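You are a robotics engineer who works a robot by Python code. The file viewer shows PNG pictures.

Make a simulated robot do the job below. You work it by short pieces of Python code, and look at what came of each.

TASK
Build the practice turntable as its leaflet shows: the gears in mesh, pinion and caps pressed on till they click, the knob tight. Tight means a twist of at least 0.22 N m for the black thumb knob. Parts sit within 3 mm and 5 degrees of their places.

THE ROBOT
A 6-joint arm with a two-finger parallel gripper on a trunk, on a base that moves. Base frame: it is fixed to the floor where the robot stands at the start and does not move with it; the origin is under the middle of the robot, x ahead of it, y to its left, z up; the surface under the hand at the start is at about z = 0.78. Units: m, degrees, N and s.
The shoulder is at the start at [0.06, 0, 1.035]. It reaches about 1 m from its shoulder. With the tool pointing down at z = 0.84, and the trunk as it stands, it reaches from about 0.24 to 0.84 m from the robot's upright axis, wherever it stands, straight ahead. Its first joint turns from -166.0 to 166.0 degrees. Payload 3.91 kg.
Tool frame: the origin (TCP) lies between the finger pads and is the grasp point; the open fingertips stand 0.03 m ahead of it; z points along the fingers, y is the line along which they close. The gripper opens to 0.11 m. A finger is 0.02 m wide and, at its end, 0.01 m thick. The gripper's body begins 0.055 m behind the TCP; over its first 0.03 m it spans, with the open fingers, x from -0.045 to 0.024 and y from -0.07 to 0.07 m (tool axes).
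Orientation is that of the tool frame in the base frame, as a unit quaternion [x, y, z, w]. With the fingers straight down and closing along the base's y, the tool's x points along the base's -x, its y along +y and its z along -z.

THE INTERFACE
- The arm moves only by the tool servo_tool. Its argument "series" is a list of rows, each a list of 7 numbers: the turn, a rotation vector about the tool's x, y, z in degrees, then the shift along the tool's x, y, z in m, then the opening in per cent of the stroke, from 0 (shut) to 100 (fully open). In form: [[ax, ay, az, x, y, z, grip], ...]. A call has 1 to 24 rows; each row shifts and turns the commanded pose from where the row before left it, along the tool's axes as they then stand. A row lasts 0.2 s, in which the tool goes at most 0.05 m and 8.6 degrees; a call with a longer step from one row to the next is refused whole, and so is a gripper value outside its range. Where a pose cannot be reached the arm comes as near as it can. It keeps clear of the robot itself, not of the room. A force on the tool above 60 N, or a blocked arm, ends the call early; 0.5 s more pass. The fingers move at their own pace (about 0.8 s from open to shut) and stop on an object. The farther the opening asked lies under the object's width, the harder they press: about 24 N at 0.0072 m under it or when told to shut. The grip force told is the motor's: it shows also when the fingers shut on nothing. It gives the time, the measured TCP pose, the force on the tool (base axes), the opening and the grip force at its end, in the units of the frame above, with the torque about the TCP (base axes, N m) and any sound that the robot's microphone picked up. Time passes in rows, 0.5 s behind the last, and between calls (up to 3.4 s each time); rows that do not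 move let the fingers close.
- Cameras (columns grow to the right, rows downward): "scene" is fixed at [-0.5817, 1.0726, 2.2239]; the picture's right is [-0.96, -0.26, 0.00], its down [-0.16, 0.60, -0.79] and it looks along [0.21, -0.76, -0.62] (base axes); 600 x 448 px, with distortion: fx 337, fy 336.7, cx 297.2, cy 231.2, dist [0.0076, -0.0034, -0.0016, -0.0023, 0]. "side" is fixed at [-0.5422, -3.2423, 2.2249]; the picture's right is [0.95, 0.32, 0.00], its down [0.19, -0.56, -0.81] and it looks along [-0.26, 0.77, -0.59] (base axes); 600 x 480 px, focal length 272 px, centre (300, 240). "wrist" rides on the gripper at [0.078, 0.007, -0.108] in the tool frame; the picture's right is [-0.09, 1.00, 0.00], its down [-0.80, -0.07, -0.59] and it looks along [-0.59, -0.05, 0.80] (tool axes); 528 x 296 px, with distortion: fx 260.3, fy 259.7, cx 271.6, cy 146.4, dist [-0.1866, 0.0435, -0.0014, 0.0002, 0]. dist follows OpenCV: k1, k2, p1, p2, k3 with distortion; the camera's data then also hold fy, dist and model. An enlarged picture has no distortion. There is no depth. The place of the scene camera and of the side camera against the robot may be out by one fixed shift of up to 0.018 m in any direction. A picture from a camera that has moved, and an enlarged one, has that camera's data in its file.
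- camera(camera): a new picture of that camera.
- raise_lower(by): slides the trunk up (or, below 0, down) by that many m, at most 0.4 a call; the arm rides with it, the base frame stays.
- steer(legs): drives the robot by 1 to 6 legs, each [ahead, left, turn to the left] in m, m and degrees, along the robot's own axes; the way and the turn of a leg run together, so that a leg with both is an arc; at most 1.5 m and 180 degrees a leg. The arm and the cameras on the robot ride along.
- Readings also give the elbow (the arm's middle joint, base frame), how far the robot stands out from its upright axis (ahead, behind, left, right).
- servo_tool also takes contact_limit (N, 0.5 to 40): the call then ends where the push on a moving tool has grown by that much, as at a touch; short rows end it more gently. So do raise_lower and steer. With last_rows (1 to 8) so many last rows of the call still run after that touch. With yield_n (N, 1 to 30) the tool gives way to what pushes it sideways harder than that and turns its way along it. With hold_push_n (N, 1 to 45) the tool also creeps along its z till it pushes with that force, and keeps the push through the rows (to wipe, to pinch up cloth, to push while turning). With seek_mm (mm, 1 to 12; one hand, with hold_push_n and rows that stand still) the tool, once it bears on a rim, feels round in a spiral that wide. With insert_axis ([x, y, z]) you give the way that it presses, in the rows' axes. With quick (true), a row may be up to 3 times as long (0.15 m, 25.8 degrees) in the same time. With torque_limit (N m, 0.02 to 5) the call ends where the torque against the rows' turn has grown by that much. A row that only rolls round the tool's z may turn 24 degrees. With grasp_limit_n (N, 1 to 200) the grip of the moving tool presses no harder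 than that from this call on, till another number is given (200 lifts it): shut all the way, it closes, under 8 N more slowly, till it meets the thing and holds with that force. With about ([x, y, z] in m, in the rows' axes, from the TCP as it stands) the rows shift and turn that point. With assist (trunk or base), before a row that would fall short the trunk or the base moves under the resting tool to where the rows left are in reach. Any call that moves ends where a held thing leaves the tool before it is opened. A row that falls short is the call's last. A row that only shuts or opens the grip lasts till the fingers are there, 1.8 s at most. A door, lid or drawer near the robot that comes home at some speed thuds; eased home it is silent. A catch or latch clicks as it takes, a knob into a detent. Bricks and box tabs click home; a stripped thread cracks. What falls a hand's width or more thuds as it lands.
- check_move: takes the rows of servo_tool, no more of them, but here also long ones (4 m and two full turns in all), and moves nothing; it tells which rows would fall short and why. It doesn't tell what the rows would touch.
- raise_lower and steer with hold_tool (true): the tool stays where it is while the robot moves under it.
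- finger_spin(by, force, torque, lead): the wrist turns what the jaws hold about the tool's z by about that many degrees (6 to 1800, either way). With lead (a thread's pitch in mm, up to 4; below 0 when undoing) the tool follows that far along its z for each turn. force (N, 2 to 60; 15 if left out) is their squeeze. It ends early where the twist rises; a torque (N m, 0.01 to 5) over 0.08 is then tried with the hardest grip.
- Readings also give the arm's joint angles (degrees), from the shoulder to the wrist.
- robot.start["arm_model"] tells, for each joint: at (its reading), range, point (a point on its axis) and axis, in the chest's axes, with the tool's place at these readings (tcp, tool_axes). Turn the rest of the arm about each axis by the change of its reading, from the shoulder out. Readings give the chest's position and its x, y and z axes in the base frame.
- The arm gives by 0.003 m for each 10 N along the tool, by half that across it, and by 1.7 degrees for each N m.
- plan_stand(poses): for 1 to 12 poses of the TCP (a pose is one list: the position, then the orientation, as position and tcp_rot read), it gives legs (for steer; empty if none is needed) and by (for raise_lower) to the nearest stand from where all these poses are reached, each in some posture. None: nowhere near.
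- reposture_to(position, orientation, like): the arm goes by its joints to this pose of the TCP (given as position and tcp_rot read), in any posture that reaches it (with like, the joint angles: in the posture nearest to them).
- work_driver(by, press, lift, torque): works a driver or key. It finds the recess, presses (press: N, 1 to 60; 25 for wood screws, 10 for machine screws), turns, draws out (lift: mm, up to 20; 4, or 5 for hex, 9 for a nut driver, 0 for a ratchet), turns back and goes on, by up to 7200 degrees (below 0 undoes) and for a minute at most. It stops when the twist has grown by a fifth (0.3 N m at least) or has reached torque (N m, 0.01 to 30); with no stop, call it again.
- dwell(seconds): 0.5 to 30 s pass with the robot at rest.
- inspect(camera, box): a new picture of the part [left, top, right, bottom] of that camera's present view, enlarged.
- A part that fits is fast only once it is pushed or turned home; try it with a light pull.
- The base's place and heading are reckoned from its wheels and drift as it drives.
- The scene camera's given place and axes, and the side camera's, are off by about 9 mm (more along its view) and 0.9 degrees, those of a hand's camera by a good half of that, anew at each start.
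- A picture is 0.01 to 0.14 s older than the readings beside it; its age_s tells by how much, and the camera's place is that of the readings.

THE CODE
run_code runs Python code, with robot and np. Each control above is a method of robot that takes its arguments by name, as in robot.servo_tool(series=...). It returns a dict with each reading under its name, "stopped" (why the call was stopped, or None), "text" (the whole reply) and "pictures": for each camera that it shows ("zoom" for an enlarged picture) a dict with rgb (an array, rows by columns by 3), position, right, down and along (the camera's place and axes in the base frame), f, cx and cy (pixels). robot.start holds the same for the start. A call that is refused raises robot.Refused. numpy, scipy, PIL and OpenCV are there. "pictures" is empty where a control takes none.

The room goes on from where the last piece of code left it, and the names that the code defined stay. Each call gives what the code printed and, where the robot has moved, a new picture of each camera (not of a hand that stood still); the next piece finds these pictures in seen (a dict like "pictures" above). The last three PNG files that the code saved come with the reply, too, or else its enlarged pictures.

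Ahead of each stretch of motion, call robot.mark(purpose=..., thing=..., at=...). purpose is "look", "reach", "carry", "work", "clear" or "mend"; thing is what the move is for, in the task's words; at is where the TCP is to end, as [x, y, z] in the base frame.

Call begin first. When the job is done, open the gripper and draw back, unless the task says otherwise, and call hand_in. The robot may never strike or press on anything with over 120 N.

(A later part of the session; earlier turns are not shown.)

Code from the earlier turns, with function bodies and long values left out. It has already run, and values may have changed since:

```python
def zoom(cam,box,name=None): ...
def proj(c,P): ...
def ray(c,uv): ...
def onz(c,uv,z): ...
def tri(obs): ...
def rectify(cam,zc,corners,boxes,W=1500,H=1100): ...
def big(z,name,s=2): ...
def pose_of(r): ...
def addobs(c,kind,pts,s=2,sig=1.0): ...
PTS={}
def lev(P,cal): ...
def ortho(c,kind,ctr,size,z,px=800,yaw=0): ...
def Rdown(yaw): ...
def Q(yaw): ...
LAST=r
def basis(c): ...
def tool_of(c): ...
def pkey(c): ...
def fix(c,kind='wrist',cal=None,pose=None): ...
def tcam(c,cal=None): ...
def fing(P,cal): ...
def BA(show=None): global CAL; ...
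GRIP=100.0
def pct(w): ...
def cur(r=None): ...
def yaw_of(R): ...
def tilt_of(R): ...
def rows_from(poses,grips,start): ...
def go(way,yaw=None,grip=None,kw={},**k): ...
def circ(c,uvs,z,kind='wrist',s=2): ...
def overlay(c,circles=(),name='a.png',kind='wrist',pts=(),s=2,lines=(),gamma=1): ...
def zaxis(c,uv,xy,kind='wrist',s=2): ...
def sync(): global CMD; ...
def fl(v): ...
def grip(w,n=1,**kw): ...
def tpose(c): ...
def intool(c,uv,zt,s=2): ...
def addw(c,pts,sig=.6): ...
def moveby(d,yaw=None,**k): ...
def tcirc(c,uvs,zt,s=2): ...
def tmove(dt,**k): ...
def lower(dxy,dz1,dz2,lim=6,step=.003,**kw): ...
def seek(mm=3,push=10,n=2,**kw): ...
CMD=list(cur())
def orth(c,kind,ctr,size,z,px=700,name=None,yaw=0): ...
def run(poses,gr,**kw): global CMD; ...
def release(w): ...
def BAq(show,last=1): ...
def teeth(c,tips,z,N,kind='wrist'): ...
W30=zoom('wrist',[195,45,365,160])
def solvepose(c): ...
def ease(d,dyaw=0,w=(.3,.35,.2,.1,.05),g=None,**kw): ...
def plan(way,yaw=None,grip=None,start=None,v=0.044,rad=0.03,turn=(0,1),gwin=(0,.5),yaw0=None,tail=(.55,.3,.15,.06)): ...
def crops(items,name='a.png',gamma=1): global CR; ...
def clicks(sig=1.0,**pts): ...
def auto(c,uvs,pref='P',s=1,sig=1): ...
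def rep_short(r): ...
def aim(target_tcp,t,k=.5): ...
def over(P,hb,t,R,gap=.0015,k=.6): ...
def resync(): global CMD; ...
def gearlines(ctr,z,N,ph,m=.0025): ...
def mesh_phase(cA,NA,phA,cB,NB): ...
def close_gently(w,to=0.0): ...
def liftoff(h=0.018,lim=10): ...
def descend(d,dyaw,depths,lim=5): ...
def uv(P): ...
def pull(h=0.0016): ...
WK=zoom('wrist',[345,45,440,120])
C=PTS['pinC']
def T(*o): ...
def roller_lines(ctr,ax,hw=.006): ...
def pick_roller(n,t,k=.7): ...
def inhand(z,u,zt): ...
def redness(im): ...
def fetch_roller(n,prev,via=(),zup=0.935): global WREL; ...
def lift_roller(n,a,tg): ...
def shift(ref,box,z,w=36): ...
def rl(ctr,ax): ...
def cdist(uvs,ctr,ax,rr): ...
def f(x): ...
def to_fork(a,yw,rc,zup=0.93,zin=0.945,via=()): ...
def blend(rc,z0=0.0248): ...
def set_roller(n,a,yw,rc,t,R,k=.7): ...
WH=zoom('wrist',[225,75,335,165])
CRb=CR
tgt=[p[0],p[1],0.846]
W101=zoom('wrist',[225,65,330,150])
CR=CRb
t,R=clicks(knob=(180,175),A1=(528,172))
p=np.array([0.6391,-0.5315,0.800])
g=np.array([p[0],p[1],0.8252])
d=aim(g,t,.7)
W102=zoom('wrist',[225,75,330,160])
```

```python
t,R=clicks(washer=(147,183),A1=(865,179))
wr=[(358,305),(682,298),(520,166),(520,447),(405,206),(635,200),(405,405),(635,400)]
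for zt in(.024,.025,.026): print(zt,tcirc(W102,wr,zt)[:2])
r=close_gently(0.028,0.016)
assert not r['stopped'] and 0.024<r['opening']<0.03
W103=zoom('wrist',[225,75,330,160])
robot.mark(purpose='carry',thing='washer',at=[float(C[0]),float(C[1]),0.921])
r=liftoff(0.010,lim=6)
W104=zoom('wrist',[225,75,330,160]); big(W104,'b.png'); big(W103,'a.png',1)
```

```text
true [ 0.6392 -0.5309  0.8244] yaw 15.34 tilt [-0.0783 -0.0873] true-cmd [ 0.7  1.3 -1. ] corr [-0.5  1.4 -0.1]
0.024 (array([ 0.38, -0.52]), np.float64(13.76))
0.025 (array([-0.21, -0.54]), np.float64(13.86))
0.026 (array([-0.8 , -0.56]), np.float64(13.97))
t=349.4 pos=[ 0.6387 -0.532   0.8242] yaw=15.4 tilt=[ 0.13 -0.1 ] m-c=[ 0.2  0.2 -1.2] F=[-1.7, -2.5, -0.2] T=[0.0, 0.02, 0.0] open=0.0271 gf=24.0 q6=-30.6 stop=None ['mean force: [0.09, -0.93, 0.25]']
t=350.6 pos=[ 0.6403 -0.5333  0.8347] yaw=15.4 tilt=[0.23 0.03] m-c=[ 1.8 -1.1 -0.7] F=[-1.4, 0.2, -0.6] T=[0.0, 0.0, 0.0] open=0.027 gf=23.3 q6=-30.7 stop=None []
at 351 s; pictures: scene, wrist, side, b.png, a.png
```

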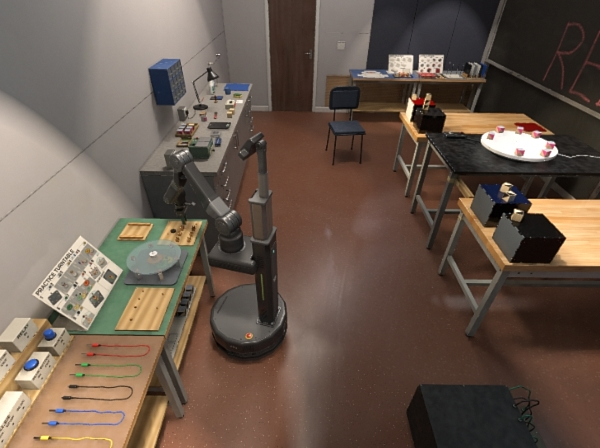

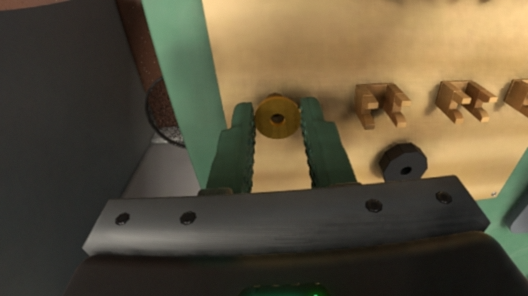

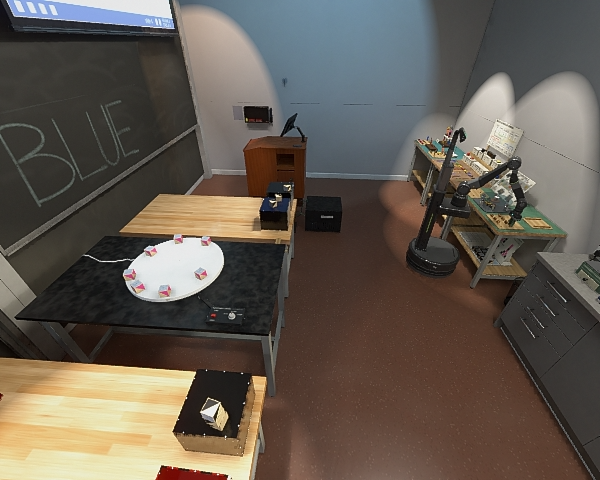

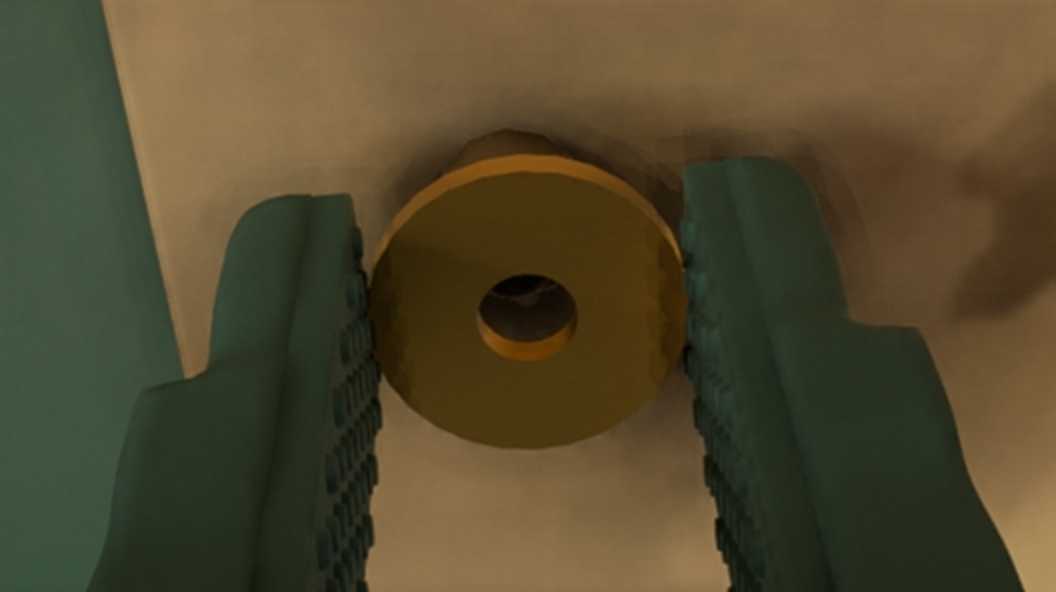

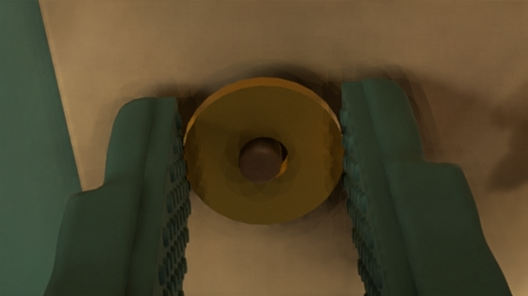

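```python
print({k:np.round(v,4).tolist() for k,v in PTS.items()})
print(CMD[0], yaw_of(CMD[1]), GRIP)
print(LAST['text'])
print(intool(W104,[(527,317)],0.0248))
```

```text
{'A1': [0.6966, -0.2913, 0.7889], 'A2': [0.4835, -0.3489, 0.7889], 'A3': [0.7608, -0.5289, 0.7888], 'B1': [0.5873, 0.0764, 0.7888], 'B2': [0.3933, 0.024, 0.7888], 'B3': [0.518, 0.3331, 0.7889], 'B4': [0.3239, 0.281, 0.7889], 'blue': [0.5253, 0.1407, 0.8258], 'cap1': [0.6337, -0.3777, 0.7988], 'cap2': [0.6991, -0.4979, 0.7993], 'green': [0.3988, 0.1686, 0.8106], 'knob': [0.6682, -0.428, 0.8054], 'mshaft': [0.6733, -0.3325, 0.8217], 'orange': [0.4807, 0.2682, 0.8217], 'pinC': [0.5806, -0.1105, 0.9067], 'pinG': [0.5264, -0.0908, 0.8591], 'pinY': [0.5221, -0.1384, 0.8481], 'pinion': [0.5841, -0.5366, 0.7994], 'red': [0.3622, 0.2637, 0.8149], 'washer': [0.6391, -0.5315, 0.8028], 'white': [0.511, 0.1938, 0.8367], 'yellow': [0.4237, 0.0768, 0.8104], 'A4': [0.5476, -0.586, 0.7888], 'hub': [0.9164, -0.3654, 0.8268], 'P195a': [0.4454, -0.1394, 0.859], 'P195b': [0.4647, -0.1343, 0.859], 'P195c': [0.4491, -0.1533, 0.859], 'P195d': [0.4684, -0.1482, 0.8591], 'shaft': [0.5626, -0.1639, 0.827], 'P255a': [0.5378, -0.2421, 0.859], 'P255b': [0.5431, -0.222, 0.8603], 'P255c': [0.5521, -0.2455, 0.8591], 'P255d': [0.557, -0.2256, 0.8603], 'P315a': [0.6737, -0.2131, 0.8586], 'P315b': [0.6596, -0.199, 0.8581], 'P315c': [0.6812, -0.2019, 0.8616], 'P315d': [0.6698, -0.1887, 0.8583], 'P15a': [0.7158, -0.0818, 0.859], 'P15b': [0.695, -0.0868, 0.8618], 'P15c': [0.7121, -0.0678, 0.859], 'P15d': [0.6909, -0.0733, 0.8627], 'P75a': [0.6229, 0.0208, 0.8594], 'P75b': [0.6183, 0.0017, 0.8587], 'P75c': [0.6091, 0.0246, 0.8596], 'P75d': [0.604, 0.005, 0.8594], 'P135a': [0.4878, -0.008, 0.8591], 'P135b': [0.5022, -0.0219, 0.859], 'P135c':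 [0.4775, -0.0182, 0.8591], 'P135d': [0.4918, -0.0324, 0.8592], 'F15': [0.7043, -0.0774, 0.859], 'F75': [0.6137, 0.0132, 0.859], 'F135': [0.49, -0.02, 0.859], 'F195': [0.4568, -0.1437, 0.859], 'F255': [0.5474, -0.2343, 0.859], 'F315': [0.6711, -0.2011, 0.859], 'R1': [0.5914, -0.3538, 0.8085], 'R2': [0.6071, -0.4121, 0.8085], 'R3': [0.6227, -0.4701, 0.8085], 'R4': [0.519, -0.3734, 0.8085], 'R5': [0.5346, -0.4313, 0.8085], 'R6': [0.5501, -0.4893, 0.8085]}
[ 0.6385 -0.5322  0.8354] 15.000000000000002 14.545454545454545
time_s: 350.6
position: [0.6403, -0.5333, 0.8347]
tcp_rot: [-0.134, 0.991, 0.0, 0.002]
force: [-1.4, 0.2, -0.6]
wrist_torque: [0.0, 0.0, 0.0]
opening: 0.027
grip_force: 23.3
joint angles: [15.5, 49.3, 0.0, 92.1, 0.1, 38.3, -30.7]
elbow: [0.4785, -0.4199, 1.3538]
joints allow a turn about the tool's z of: [200.0, -140.0]
trunk travel left (down, up): [-0.45, 0.09]
robot x, y, heading: [0.1328, -0.3414, -0.1]
stands out: [0.578, 0.28, 0.28, 0.28]
chest position: [0.1344, -0.3425, 1.0341]
chest axes: [[1.0, 0.002, -0.0012], [-0.002, 1.0, 0.0006], [0.0012, -0.0006, 1.0]]
stops so far: 1, the hardest at 77 N
[[-0.0006  0.      0.0248]]
at 351 s; pictures: none, as the robot has not moved
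```

```python
w=zoom('wrist',[0,0,528,296]); big(w,'a.png',2)
big(WK,'b.png',2)
```

```text
at 351 s; pictures: a.png, b.png
```

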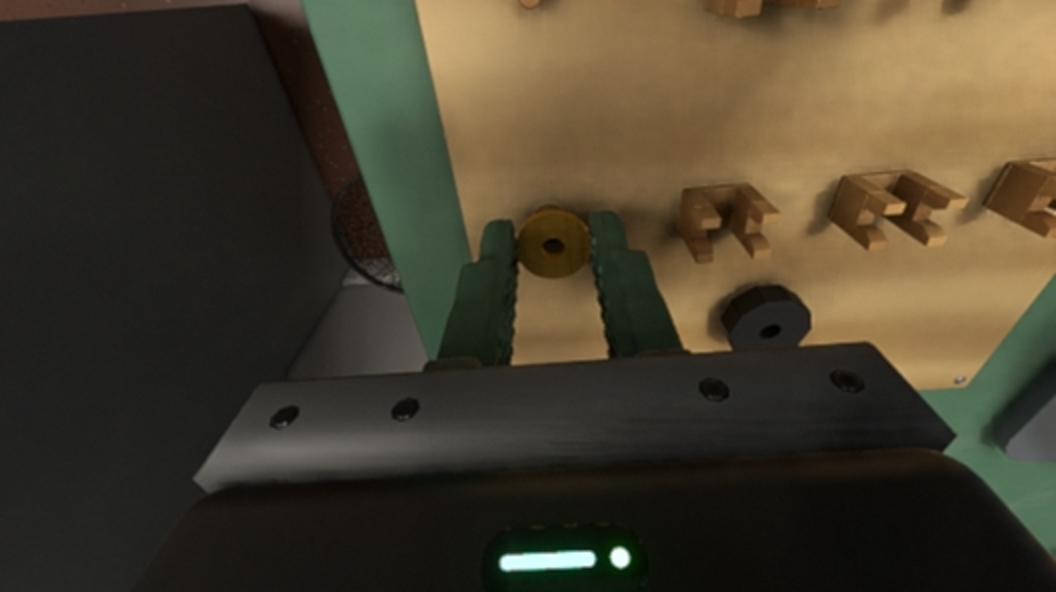

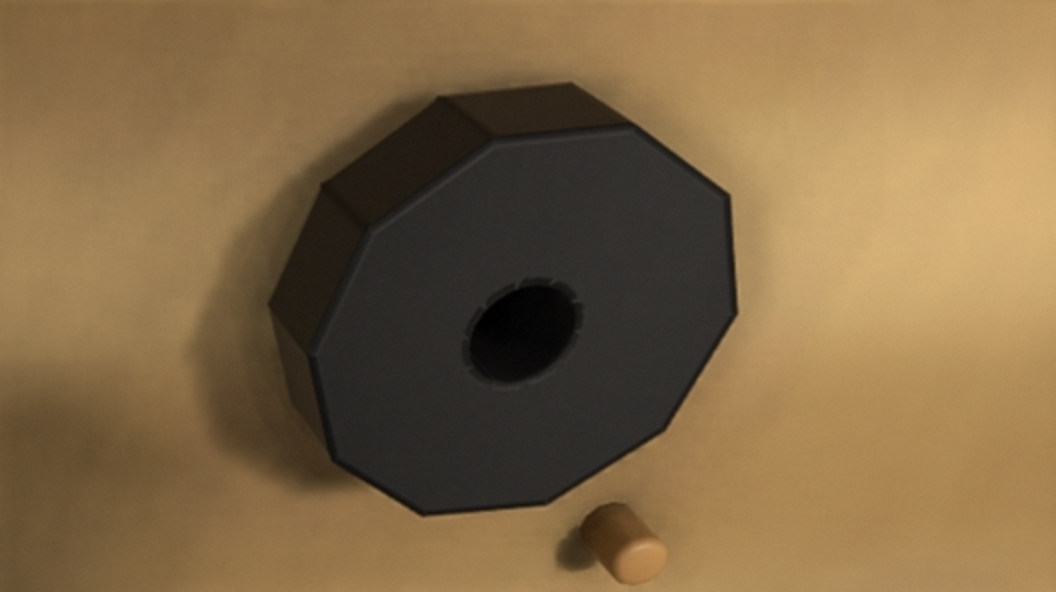

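```python
WK2=zoom('wrist',[340,132,428,182]); big(WK2,'a.png',2)
cs=[(494,138),(634,125),(729,195),(738,314),(666,429),(546,503),(425,516),(333,460),(312,356),(368,232)]
for zt in (0.8045,0.8055,0.8065):
    c,r,e=circ(WK,cs,zt); P=onz(fix(WK),np.array(cs)/2,zt)
    a=np.degrees(np.arctan2(P[:,1]-c[1],P[:,0]-c[0]))
    print(zt,c,r,e,np.round(a%36,1))
# side edges: bottom of the body
for top,bot in [((494,138),(439,97)),((634,125),(573,82)),((368,232),(321,185)),((312,356),(269,304))]:
    P=onz(fix(WK),np.array([top])/2,0.8055)[0]
    zs=np.linspace(.785,.80,61); U=proj(fix(WK),np.c_[np.tile(P[:2],(61,1)),zs])*2
    k=np.argmin(np.linalg.norm(U-bot,axis=1)); print(zs[k],np.linalg.norm(U[k]-bot))
```

```text
0.8045 [ 0.6685 -0.4275] 0.017977782385247585 [ 0.14 -0.07 -0.08  0.08  0.03 -0.11  0.07  0.07 -0.13 -0.01] [33.9 34.3 33.6 33.2 33.8 33.4 34.2 33.4 34.4 34.2]
0.8055 [ 0.6681 -0.4281] 0.017852773534018356 [ 0.14 -0.06 -0.08  0.08  0.03 -0.11  0.07  0.07 -0.13 -0.01] [33.9 34.3 33.6 33.2 33.8 33.4 34.2 33.4 34.4 34.2]
0.8065 [ 0.6678 -0.4287] 0.01772776468278986 [ 0.14 -0.06 -0.08  0.08  0.03 -0.11  0.07  0.07 -0.13 -0.01] [33.9 34.3 33.6 33.2 33.8 33.4 34.2 33.4 34.4 34.2]
0.794 1.2913437659766436
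0.79425 2.5372550610448523
0.7937500000000001 0.906283684836471
0.7937500000000001 2.0478678990097716
at 351 s; pictures: a.png
```

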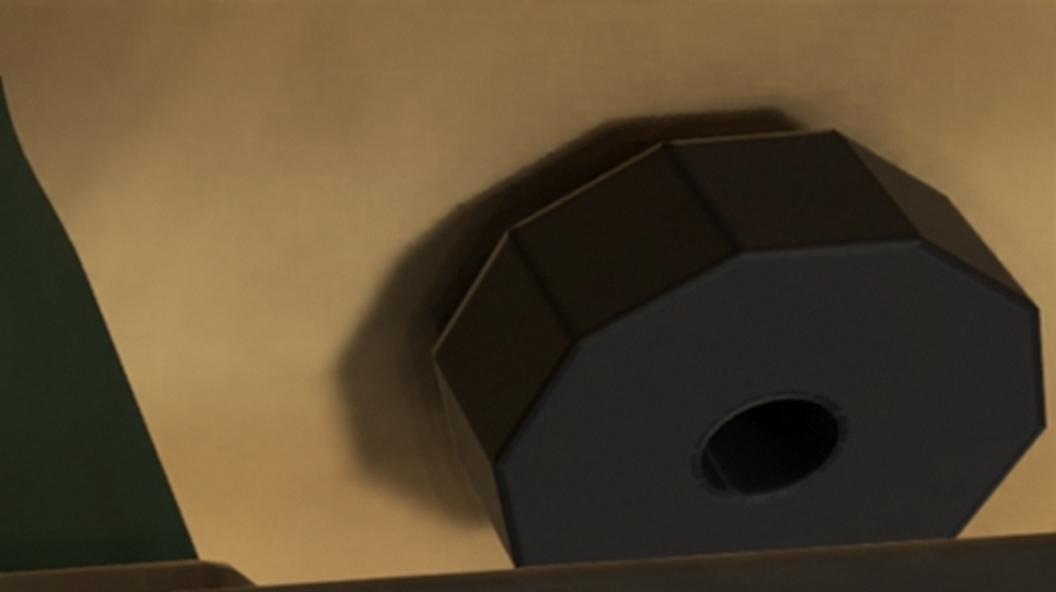

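```python
C=PTS['pinC'].copy()
hbW=np.array([-0.0006,0.0,0.0278])
tgt=np.array([C[0]-0.0012,C[1],0.9435])
robot.mark(purpose='carry',thing='washer',at=fl([C[0],C[1],0.923]))
r=go([[0.6385,-0.532,0.89],[0.607,-0.30,0.965],[tgt[0],tgt[1],0.968],tgt],15,rad=0.05)
print(r['text'])
crops(['pinC','A1','B1','B2','A2','B4','B3'])
W105=zoom('wrist',[225,75,330,160]); big(W105,'b.png',2)
```

```text
t=354.8 pos=[ 0.5795 -0.1117  0.9423] yaw=15.4 tilt=[ 0.13 -0.1 ] m-c=[ 0.1 -1.2 -1.2] F=[0.4, -0.3, -0.1] T=[0.0, 0.0, 0.01] open=0.027 gf=23.7 q6=24.1 stop=None []
time_s: 354.8
position: [0.5795, -0.1117, 0.9423]
tcp_rot: [-0.134, 0.991, -0.001, 0.001]
force: [0.4, -0.3, -0.1]
wrist_torque: [0.0, 0.0, 0.01]
opening: 0.027
grip_force: 23.7
joint angles: [-39.1, 34.2, 0.0, 96.0, -0.2, 49.6, 24.1]
elbow: [0.3507, -0.2177, 1.4195]
joints allow a turn about the tool's z of: [140.0, -190.0]
trunk travel left (down, up): [-0.45, 0.09]
robot x, y, heading: [0.1328, -0.3414, -0.1]
stands out: [0.496, 0.28, 0.339, 0.28]
chest position: [0.1342, -0.3411, 1.0355]
chest axes: [[1.0, 0.0019, -0.0008], [-0.0019, 1.0, -0.0009], [0.0008, 0.0009, 1.0]]
stops so far: 1, the hardest at 77 N
B2 out of view
A2 out of view
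B4 out of view
B3 out of view
at 355 s; pictures: scene, wrist, side, a.png, b.png
```

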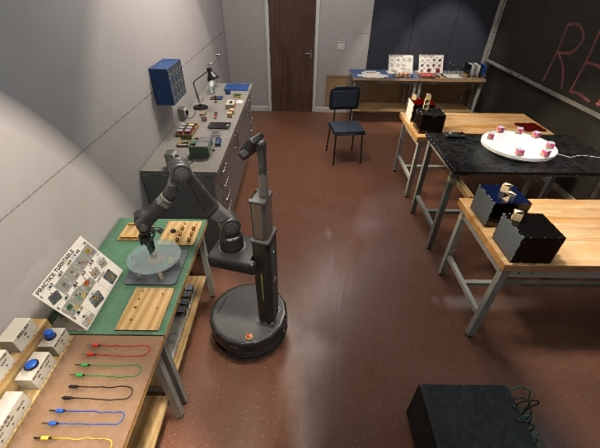

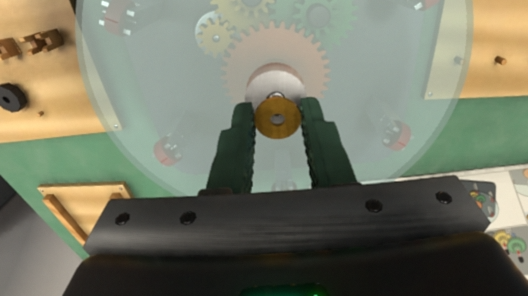

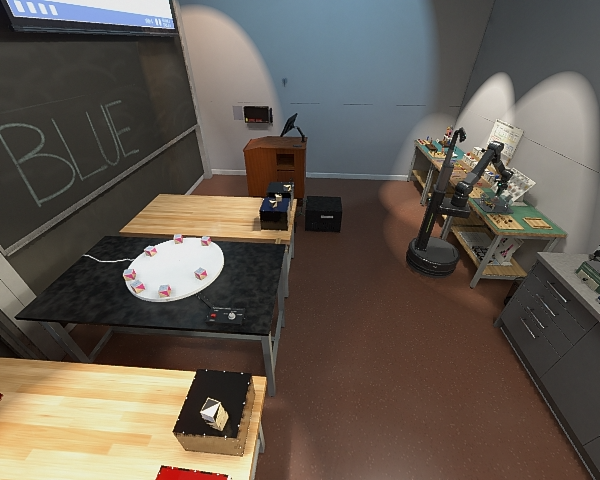

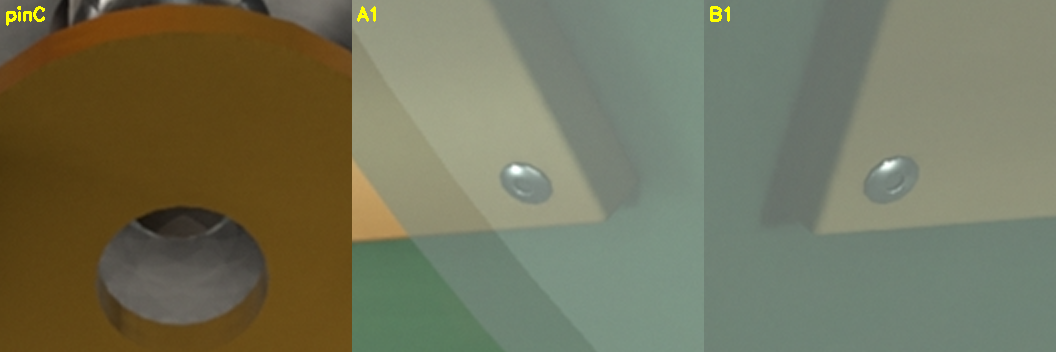

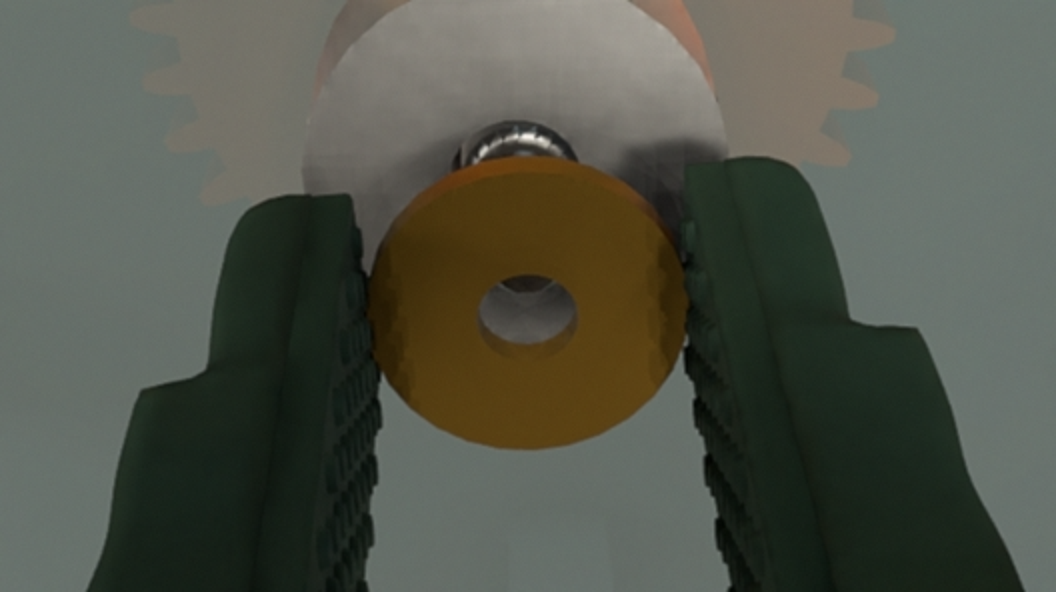

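```python
t,R=clicks(A1=(526,183),B1=(891,179))
crops(['shaft','knob','pinG'])
W105b=zoom('wrist',[235,55,320,103]); overlay(W105b,circles=[(C[0],C[1],0.890,0.021),(C[0],C[1],0.891,0.006),(C[0],C[1],0.9067,0.004)],name='b.png')
overlay(W105,circles=[(C[0],C[1],0.890,0.021),(C[0],C[1],0.891,0.006),(C[0],C[1],0.9067,0.004)],name='c.png')
```

```text
true [ 0.5791 -0.1111  0.9428] yaw 15.37 tilt [ 0.1583 -0.0514] true-cmd [-0.3 -0.6 -0.7] corr [ 0.3 -0.2 -1.3]
at 355 s; pictures: a.png, b.png, c.png
```

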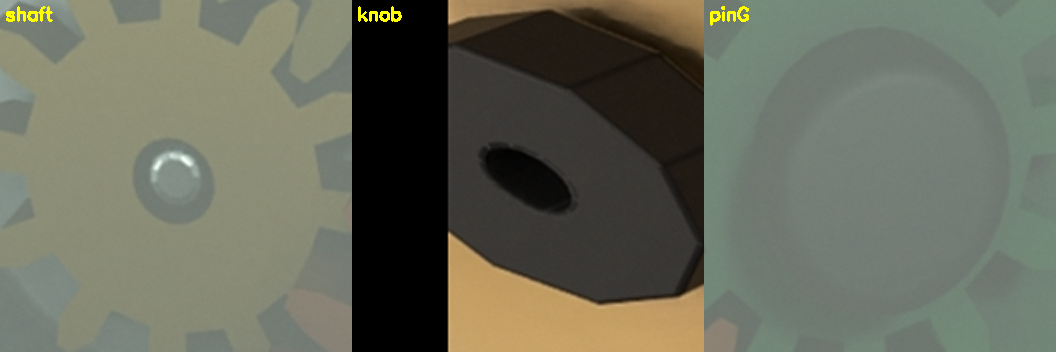

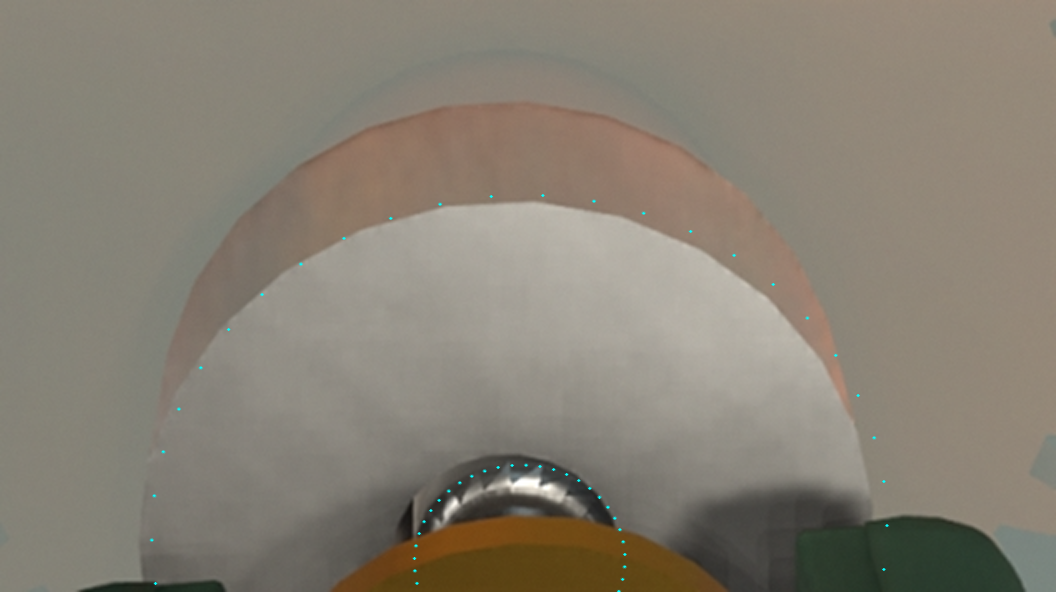

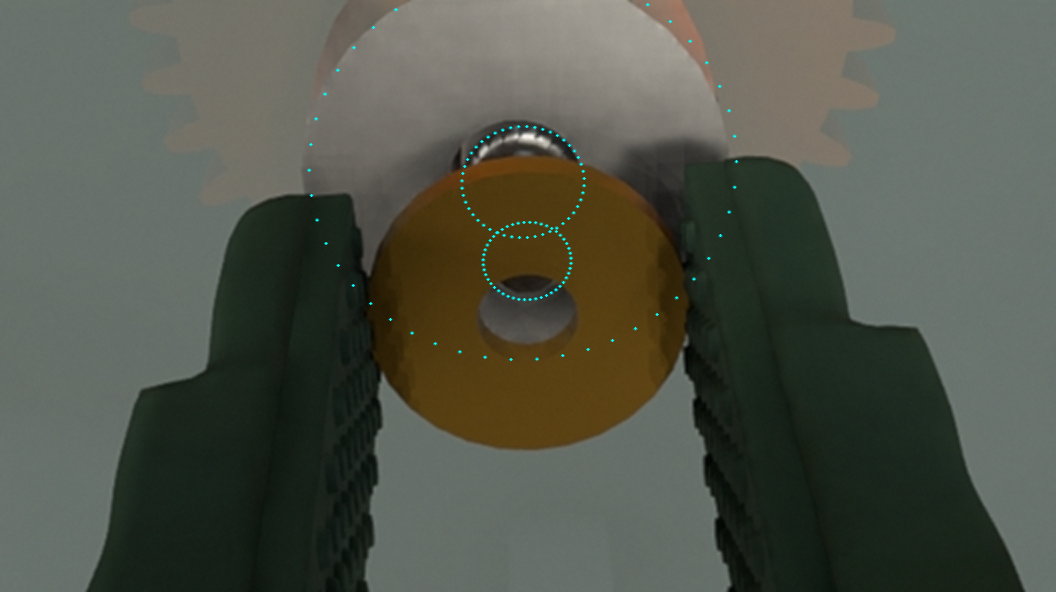

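```python
t,R=clicks(shaft=(175,178),knob=(528,178))
hub=[(141,545),(150,470),(178,392),(223,330),(288,270),(362,229),(443,207),(535,202),(622,216),(700,250),(770,297),(821,358),(856,430),(872,510)]
for zt in (0.889,0.890,0.891): print(zt,circ(W105b,hub,zt))
print('in tool, hub',tcirc(W105b,hub,t[2]-0.890))
hole=[(478,317),(527,275),(578,316),(528,359),(492,288),(563,286),(492,346),(564,346)]
print('hole',tcirc(W105,hole,0.0248))
print('C in tool',R.T@(C-t))
overlay(W105,circles=[(C[0],C[1],0.890,0.021),(C[0],C[1],0.891,0.006),(C[0],C[1],0.9067,0.0035)],name='c.png')
```

```text
true [ 0.579  -0.111   0.9427] yaw 15.36 tilt [ 0.192  -0.0525] true-cmd [-0.4 -0.5 -0.8] corr [ 0.2 -0.1 -1.4]
0.889 (array([ 0.5813, -0.111 ]), np.float64(0.02102658138580128), array([ 0.04, -0.03,  0.03, -0.07,  0.01,  0.05, -0.01, -0.03,  0.01, -0.07,  0.08,  0.03, -0.01, -0.03]))
0.89 (array([ 0.5808, -0.1111]), np.float64(0.020895039524361076), array([ 0.04, -0.03,  0.03, -0.07,  0.01,  0.05, -0.01, -0.03,  0.01, -0.07,  0.08,  0.03, -0.01, -0.03]))
0.891 (array([ 0.5803, -0.1112]), np.float64(0.020763497662919184), array([ 0.04, -0.03,  0.03, -0.07,  0.01,  0.05, -0.01, -0.03,  0.01, -0.07,  0.08,  0.03, -0.01, -0.03]))
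in tool, hub (array([-1.59, -0.41]), np.float64(20.9), array([ 0.03, -0.03,  0.04, -0.06,  0.01,  0.06, -0.01, -0.03,  0.01, -0.07,  0.08,  0.03, -0.01, -0.03]))
hole (array([-0.68,  0.11]), np.float64(4.22), array([ 0.07, -0.08,  0.04, -0.05,  0.02,  0.  , -0.03,  0.03]))
C in tool [-0.0016  0.0001  0.036 ]
at 355 s; pictures: c.png
```

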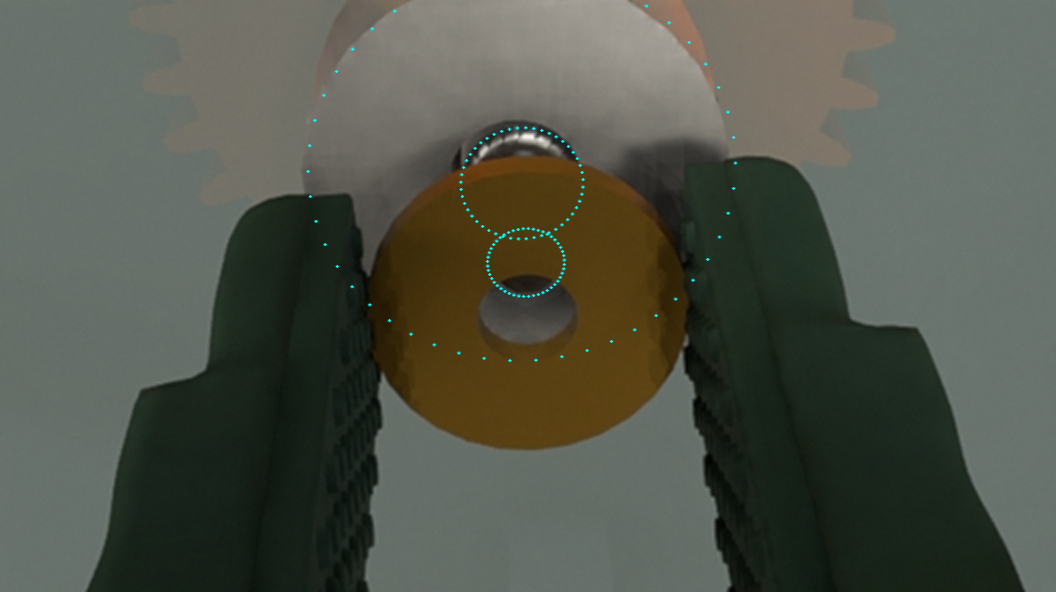

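```python
d=tmove([-0.0007,-0.0002,0.0070])
r=ease(d)
W106=zoom('wrist',[235,95,320,143]); big(W106,'a.png',2)
t,R=tool_of(W106); print(t,R.T@(C-t))
```

```text
t=356.0 pos=[ 0.5797 -0.1117  0.9366] yaw=15.4 tilt=[ 0.24 -0.08] m-c=[-0.4 -1.2  0.1] F=[-0.1, -0.4, 0.4] T=[-0.03, -0.02, 0.04] open=0.027 gf=24.0 q6=24.2 stop=None []
[ 0.5794 -0.1109  0.9364] [-0.0013  0.0001  0.0297]
at 356 s; pictures: scene, wrist, side, a.png
```

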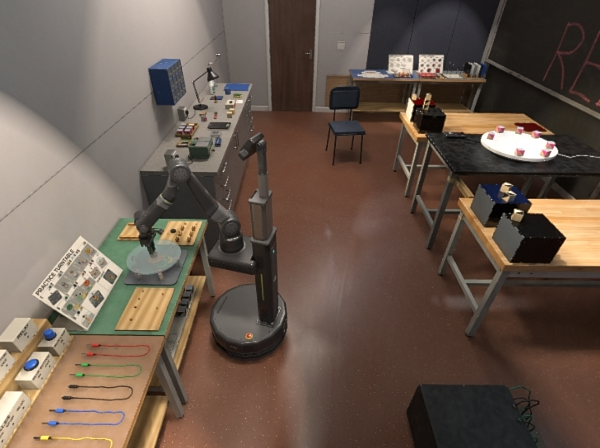

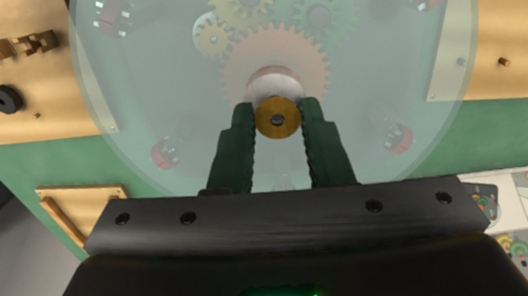

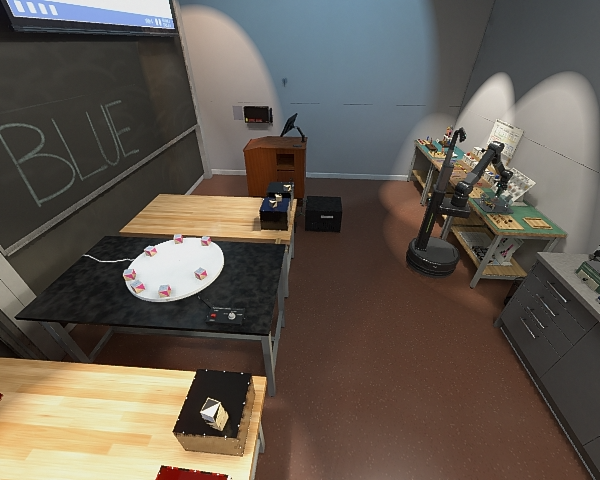

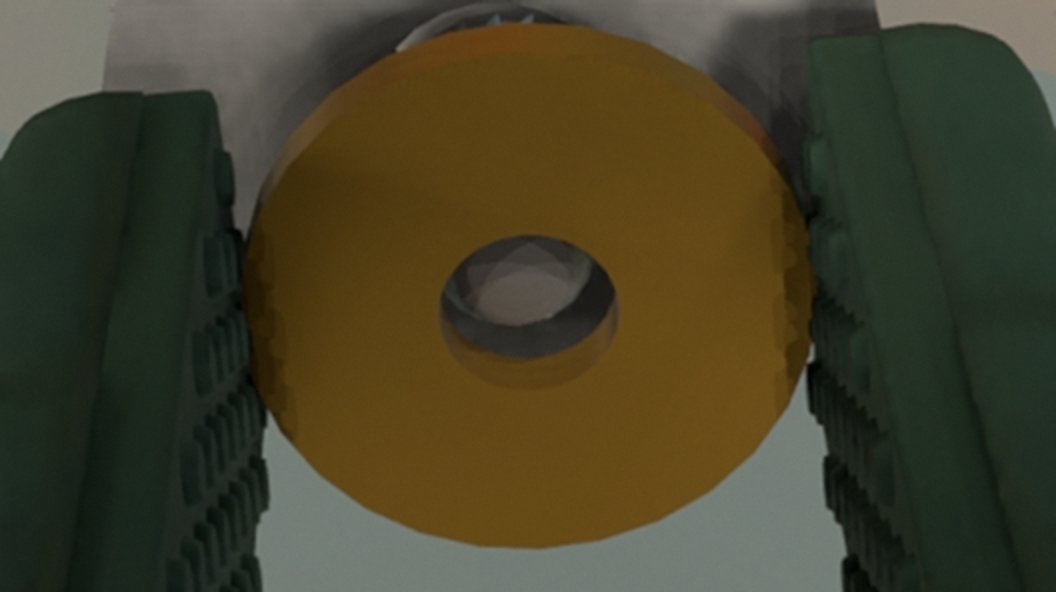

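```python
tip=[(449,288),(470,311),(495,322),(522,324),(550,316),(577,296),(593,268)]
for zt in (0.029,0.030,0.031,0.032): print(zt,tcirc(W106,tip,zt))
hole=[(440,314),(530,235),(619,312),(530,389),(466,258),(594,257),(466,367),(594,366)]
print('hole',tcirc(W106,hole,0.0248))
t,R=tool_of(W106)
z=zoom('wrist',[200,40,350,125]); big(z,'a.png'); W106b=z
crops(['A1','B1','shaft'],name='b.png')
```

```text
0.029 (array([-0.08, -0.34]), np.float64(3.75), array([-0.03,  0.02,  0.03,  0.02, -0.04, -0.05,  0.04]))
0.03 (array([-0.65, -0.36]), np.float64(3.78), array([-0.03,  0.02,  0.03,  0.02, -0.04, -0.05,  0.04]))
0.031 (array([-1.22, -0.38]), np.float64(3.81), array([-0.03,  0.02,  0.03,  0.02, -0.04, -0.05,  0.04]))
0.032 (array([-1.79, -0.4 ]), np.float64(3.84), array([-0.03,  0.02,  0.03,  0.02, -0.04, -0.05,  0.04]))
hole (array([-0.78,  0.14]), np.float64(4.3), array([ 0.01, -0.02, -0.02, -0.02,  0.03, -0.  , -0.02,  0.04]))
at 356 s; pictures: a.png, b.png
```

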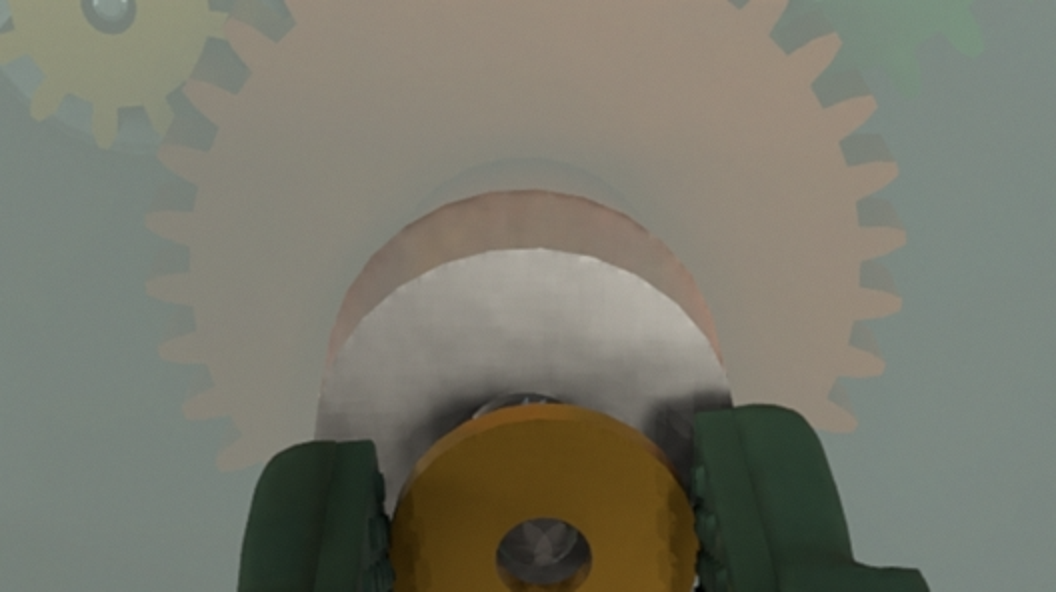

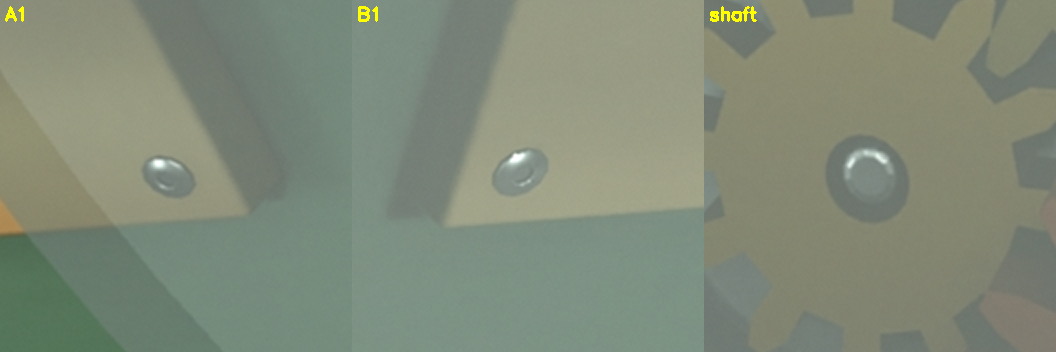

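```python
t,R=clicks(A1=(168,177),B1=(520,172),shaft=(869,176))
print('C in tool',R.T@(C-t))
hub2=[(316,436),(320,402),(339,349),(366,314),(403,283),(447,261),(493,250),(541,248),(590,256),(636,274),(678,302),(707,338),(727,380)]
print(tcirc(W106b,hub2,t[2]-0.890))
```

```text
true [ 0.5793 -0.1102  0.9364] yaw 15.36 tilt [ 0.159  -0.0792] true-cmd [-0.8  0.4 -0.1] corr [-0.   0.7  0. ]
C in tool [-0.0011 -0.0006  0.0297]
(array([-0.95, -1.15]), np.float64(20.84), array([-0.06, -0.06,  0.11,  0.05,  0.06,  0.03, -0.06, -0.09, -0.08, -0.02,  0.14,  0.02, -0.02]))
at 356 s; pictures: none, as the robot has not moved
```

```python
d=tmove([-0.0003,-0.0006,0.0015])
r=descend(d,0,[0.0015,0.003,0.005,0.008,0.0105,0.012],lim=4)
W107=zoom('wrist',[225,75,330,160]); big(W107,'a.png',2)
print(tool_of(W107)[0])
```

```text
t=358.0 pos=[ 0.5804 -0.1114  0.922 ] yaw=15.4 tilt=[ 0.24 -0.08] m-c=[-0.2 -0.4 -1. ] F=[0.2, 0.3, 1.8] T=[0.04, 0.03, -0.02] open=0.027 gf=23.0 q6=24.1 stop=None []
[ 0.5791 -0.1109  0.9226]
at 358 s; pictures: scene, wrist, side, a.png
```

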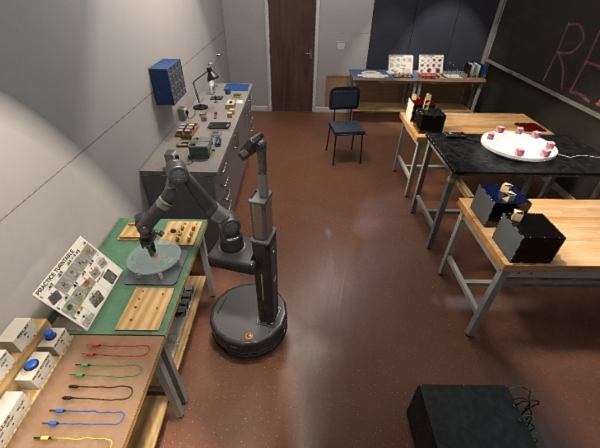

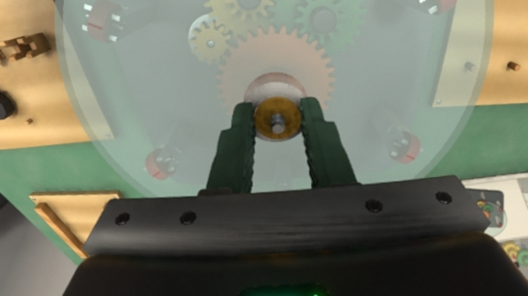

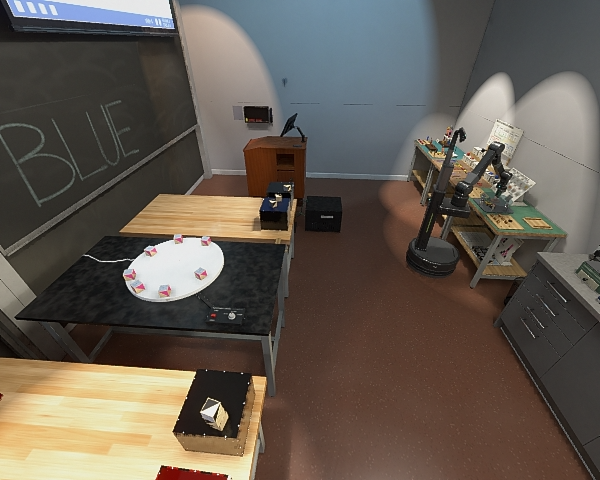

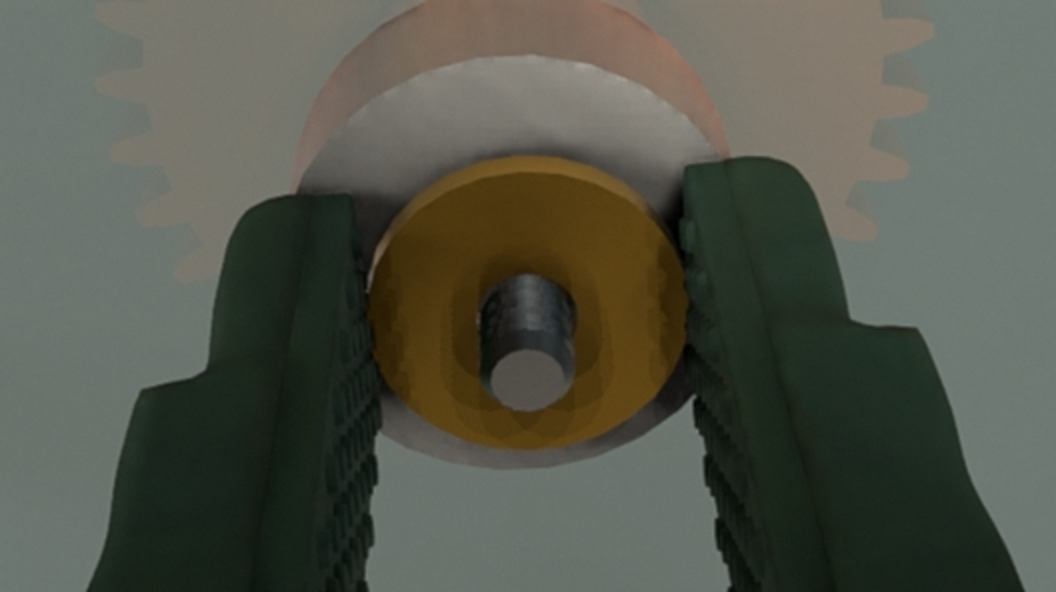

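```python
robot.mark(purpose='clear',thing='washer',at=fl(CMD[0]+[0,0,0.006]))
p=CMD[0].copy()
r=run([(p+[0,0,z],CMD[1]) for z in (0.0006,0.001,0.001,0.002,0.006)],[pct(x) for x in (0.034,0.040,0.046,0.05,0.05)])
W108=zoom('wrist',[225,75,330,160]); 
t,R=tool_of(W108); print(t)
overlay(W108,circles=[(C[0],C[1],0.894,0.014),(C[0],C[1],0.890,0.021),(C[0],C[1],0.9067,0.003)],name='a.png')
```

```text
t=360.3 pos=[ 0.5804 -0.112   0.928 ] yaw=15.3 tilt=[-0.1  -0.13] m-c=[-0.2 -1.  -1. ] F=[-1.0, -0.3, -0.1] T=[0.03, -0.02, -0.03] open=0.05 gf=0.0 q6=23.9 stop=None []
[ 0.5795 -0.1117  0.9281]
at 360 s; pictures: scene, wrist, side, a.png
```

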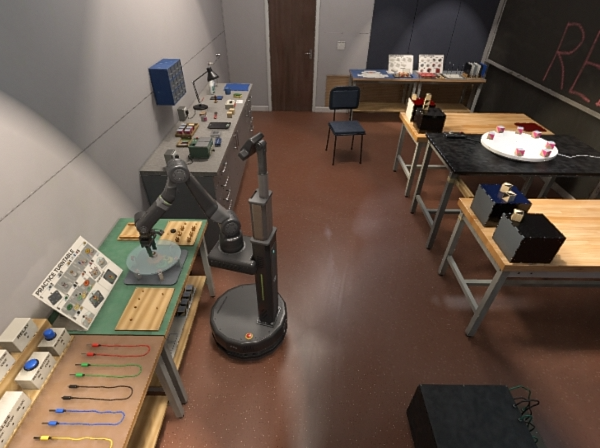

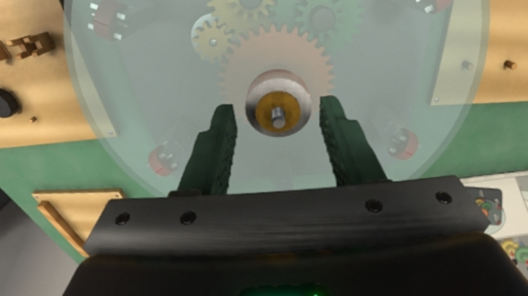

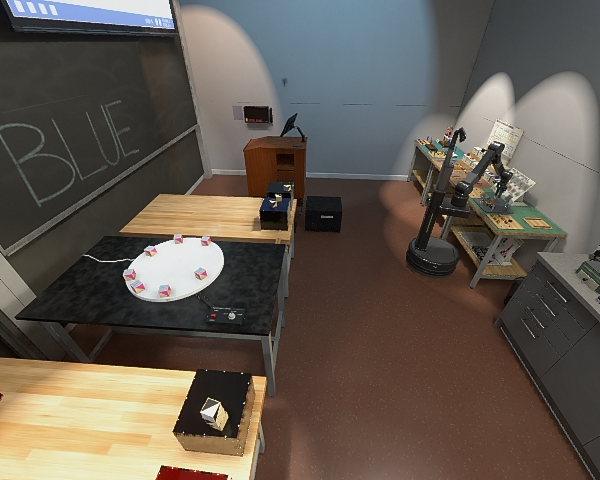

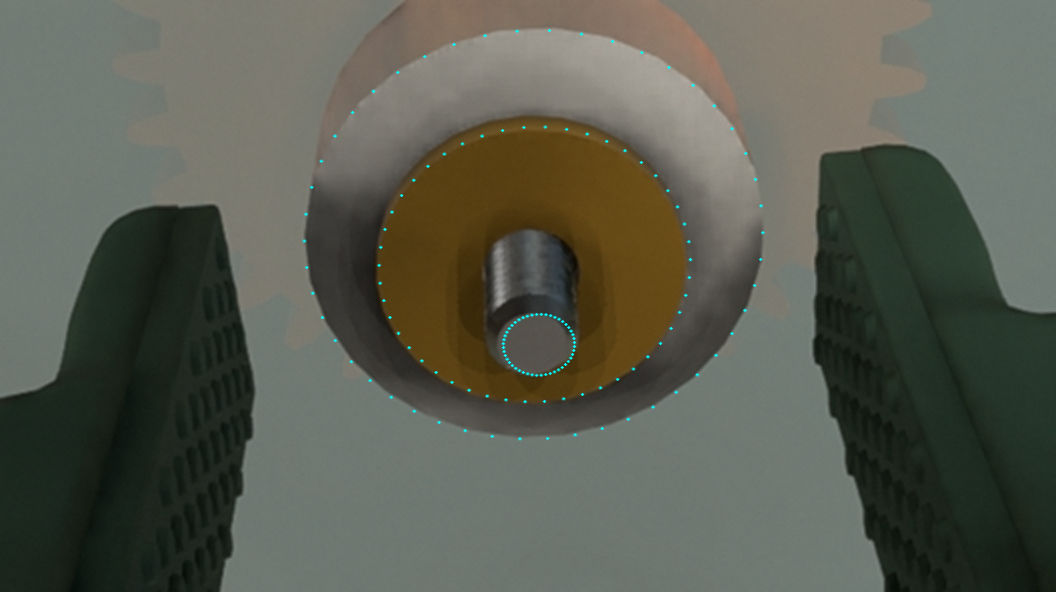

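```python
K=PTS['knob'].copy()
robot.mark(purpose='reach',thing='black thumb knob',at=fl([K[0],K[1],0.824]))
r=go([[CMD[0][0],CMD[0][1],0.962],[0.635,-0.31,0.955],[K[0]-0.0005,K[1],0.905],[K[0]-0.0005,K[1],0.848]],33.8,rad=0.05,turn=(0.08,0.85))
W109=zoom('wrist',[215,45,340,140]); overlay(W109,circles=[(K[0],K[1],0.8055,0.0179),(K[0],K[1],0.8055,0.0042)],name='b.png',gamma=.7)
crops(['A1','A2','A3','A4','knob'],gamma=.8)
```

```text
t=364.3 pos=[ 0.6665 -0.428   0.8478] yaw=33.7 tilt=[ 0.07 -0.22] m-c=[-1.2  0.  -0.2] F=[-0.1, 0.0, 0.0] T=[0.01, 0.02, 0.01] open=0.05 gf=0.1 q6=-35.7 stop=None []
A2 out of view
A4 out of view
at 364 s; pictures: scene, wrist, side, b.png, a.png
```

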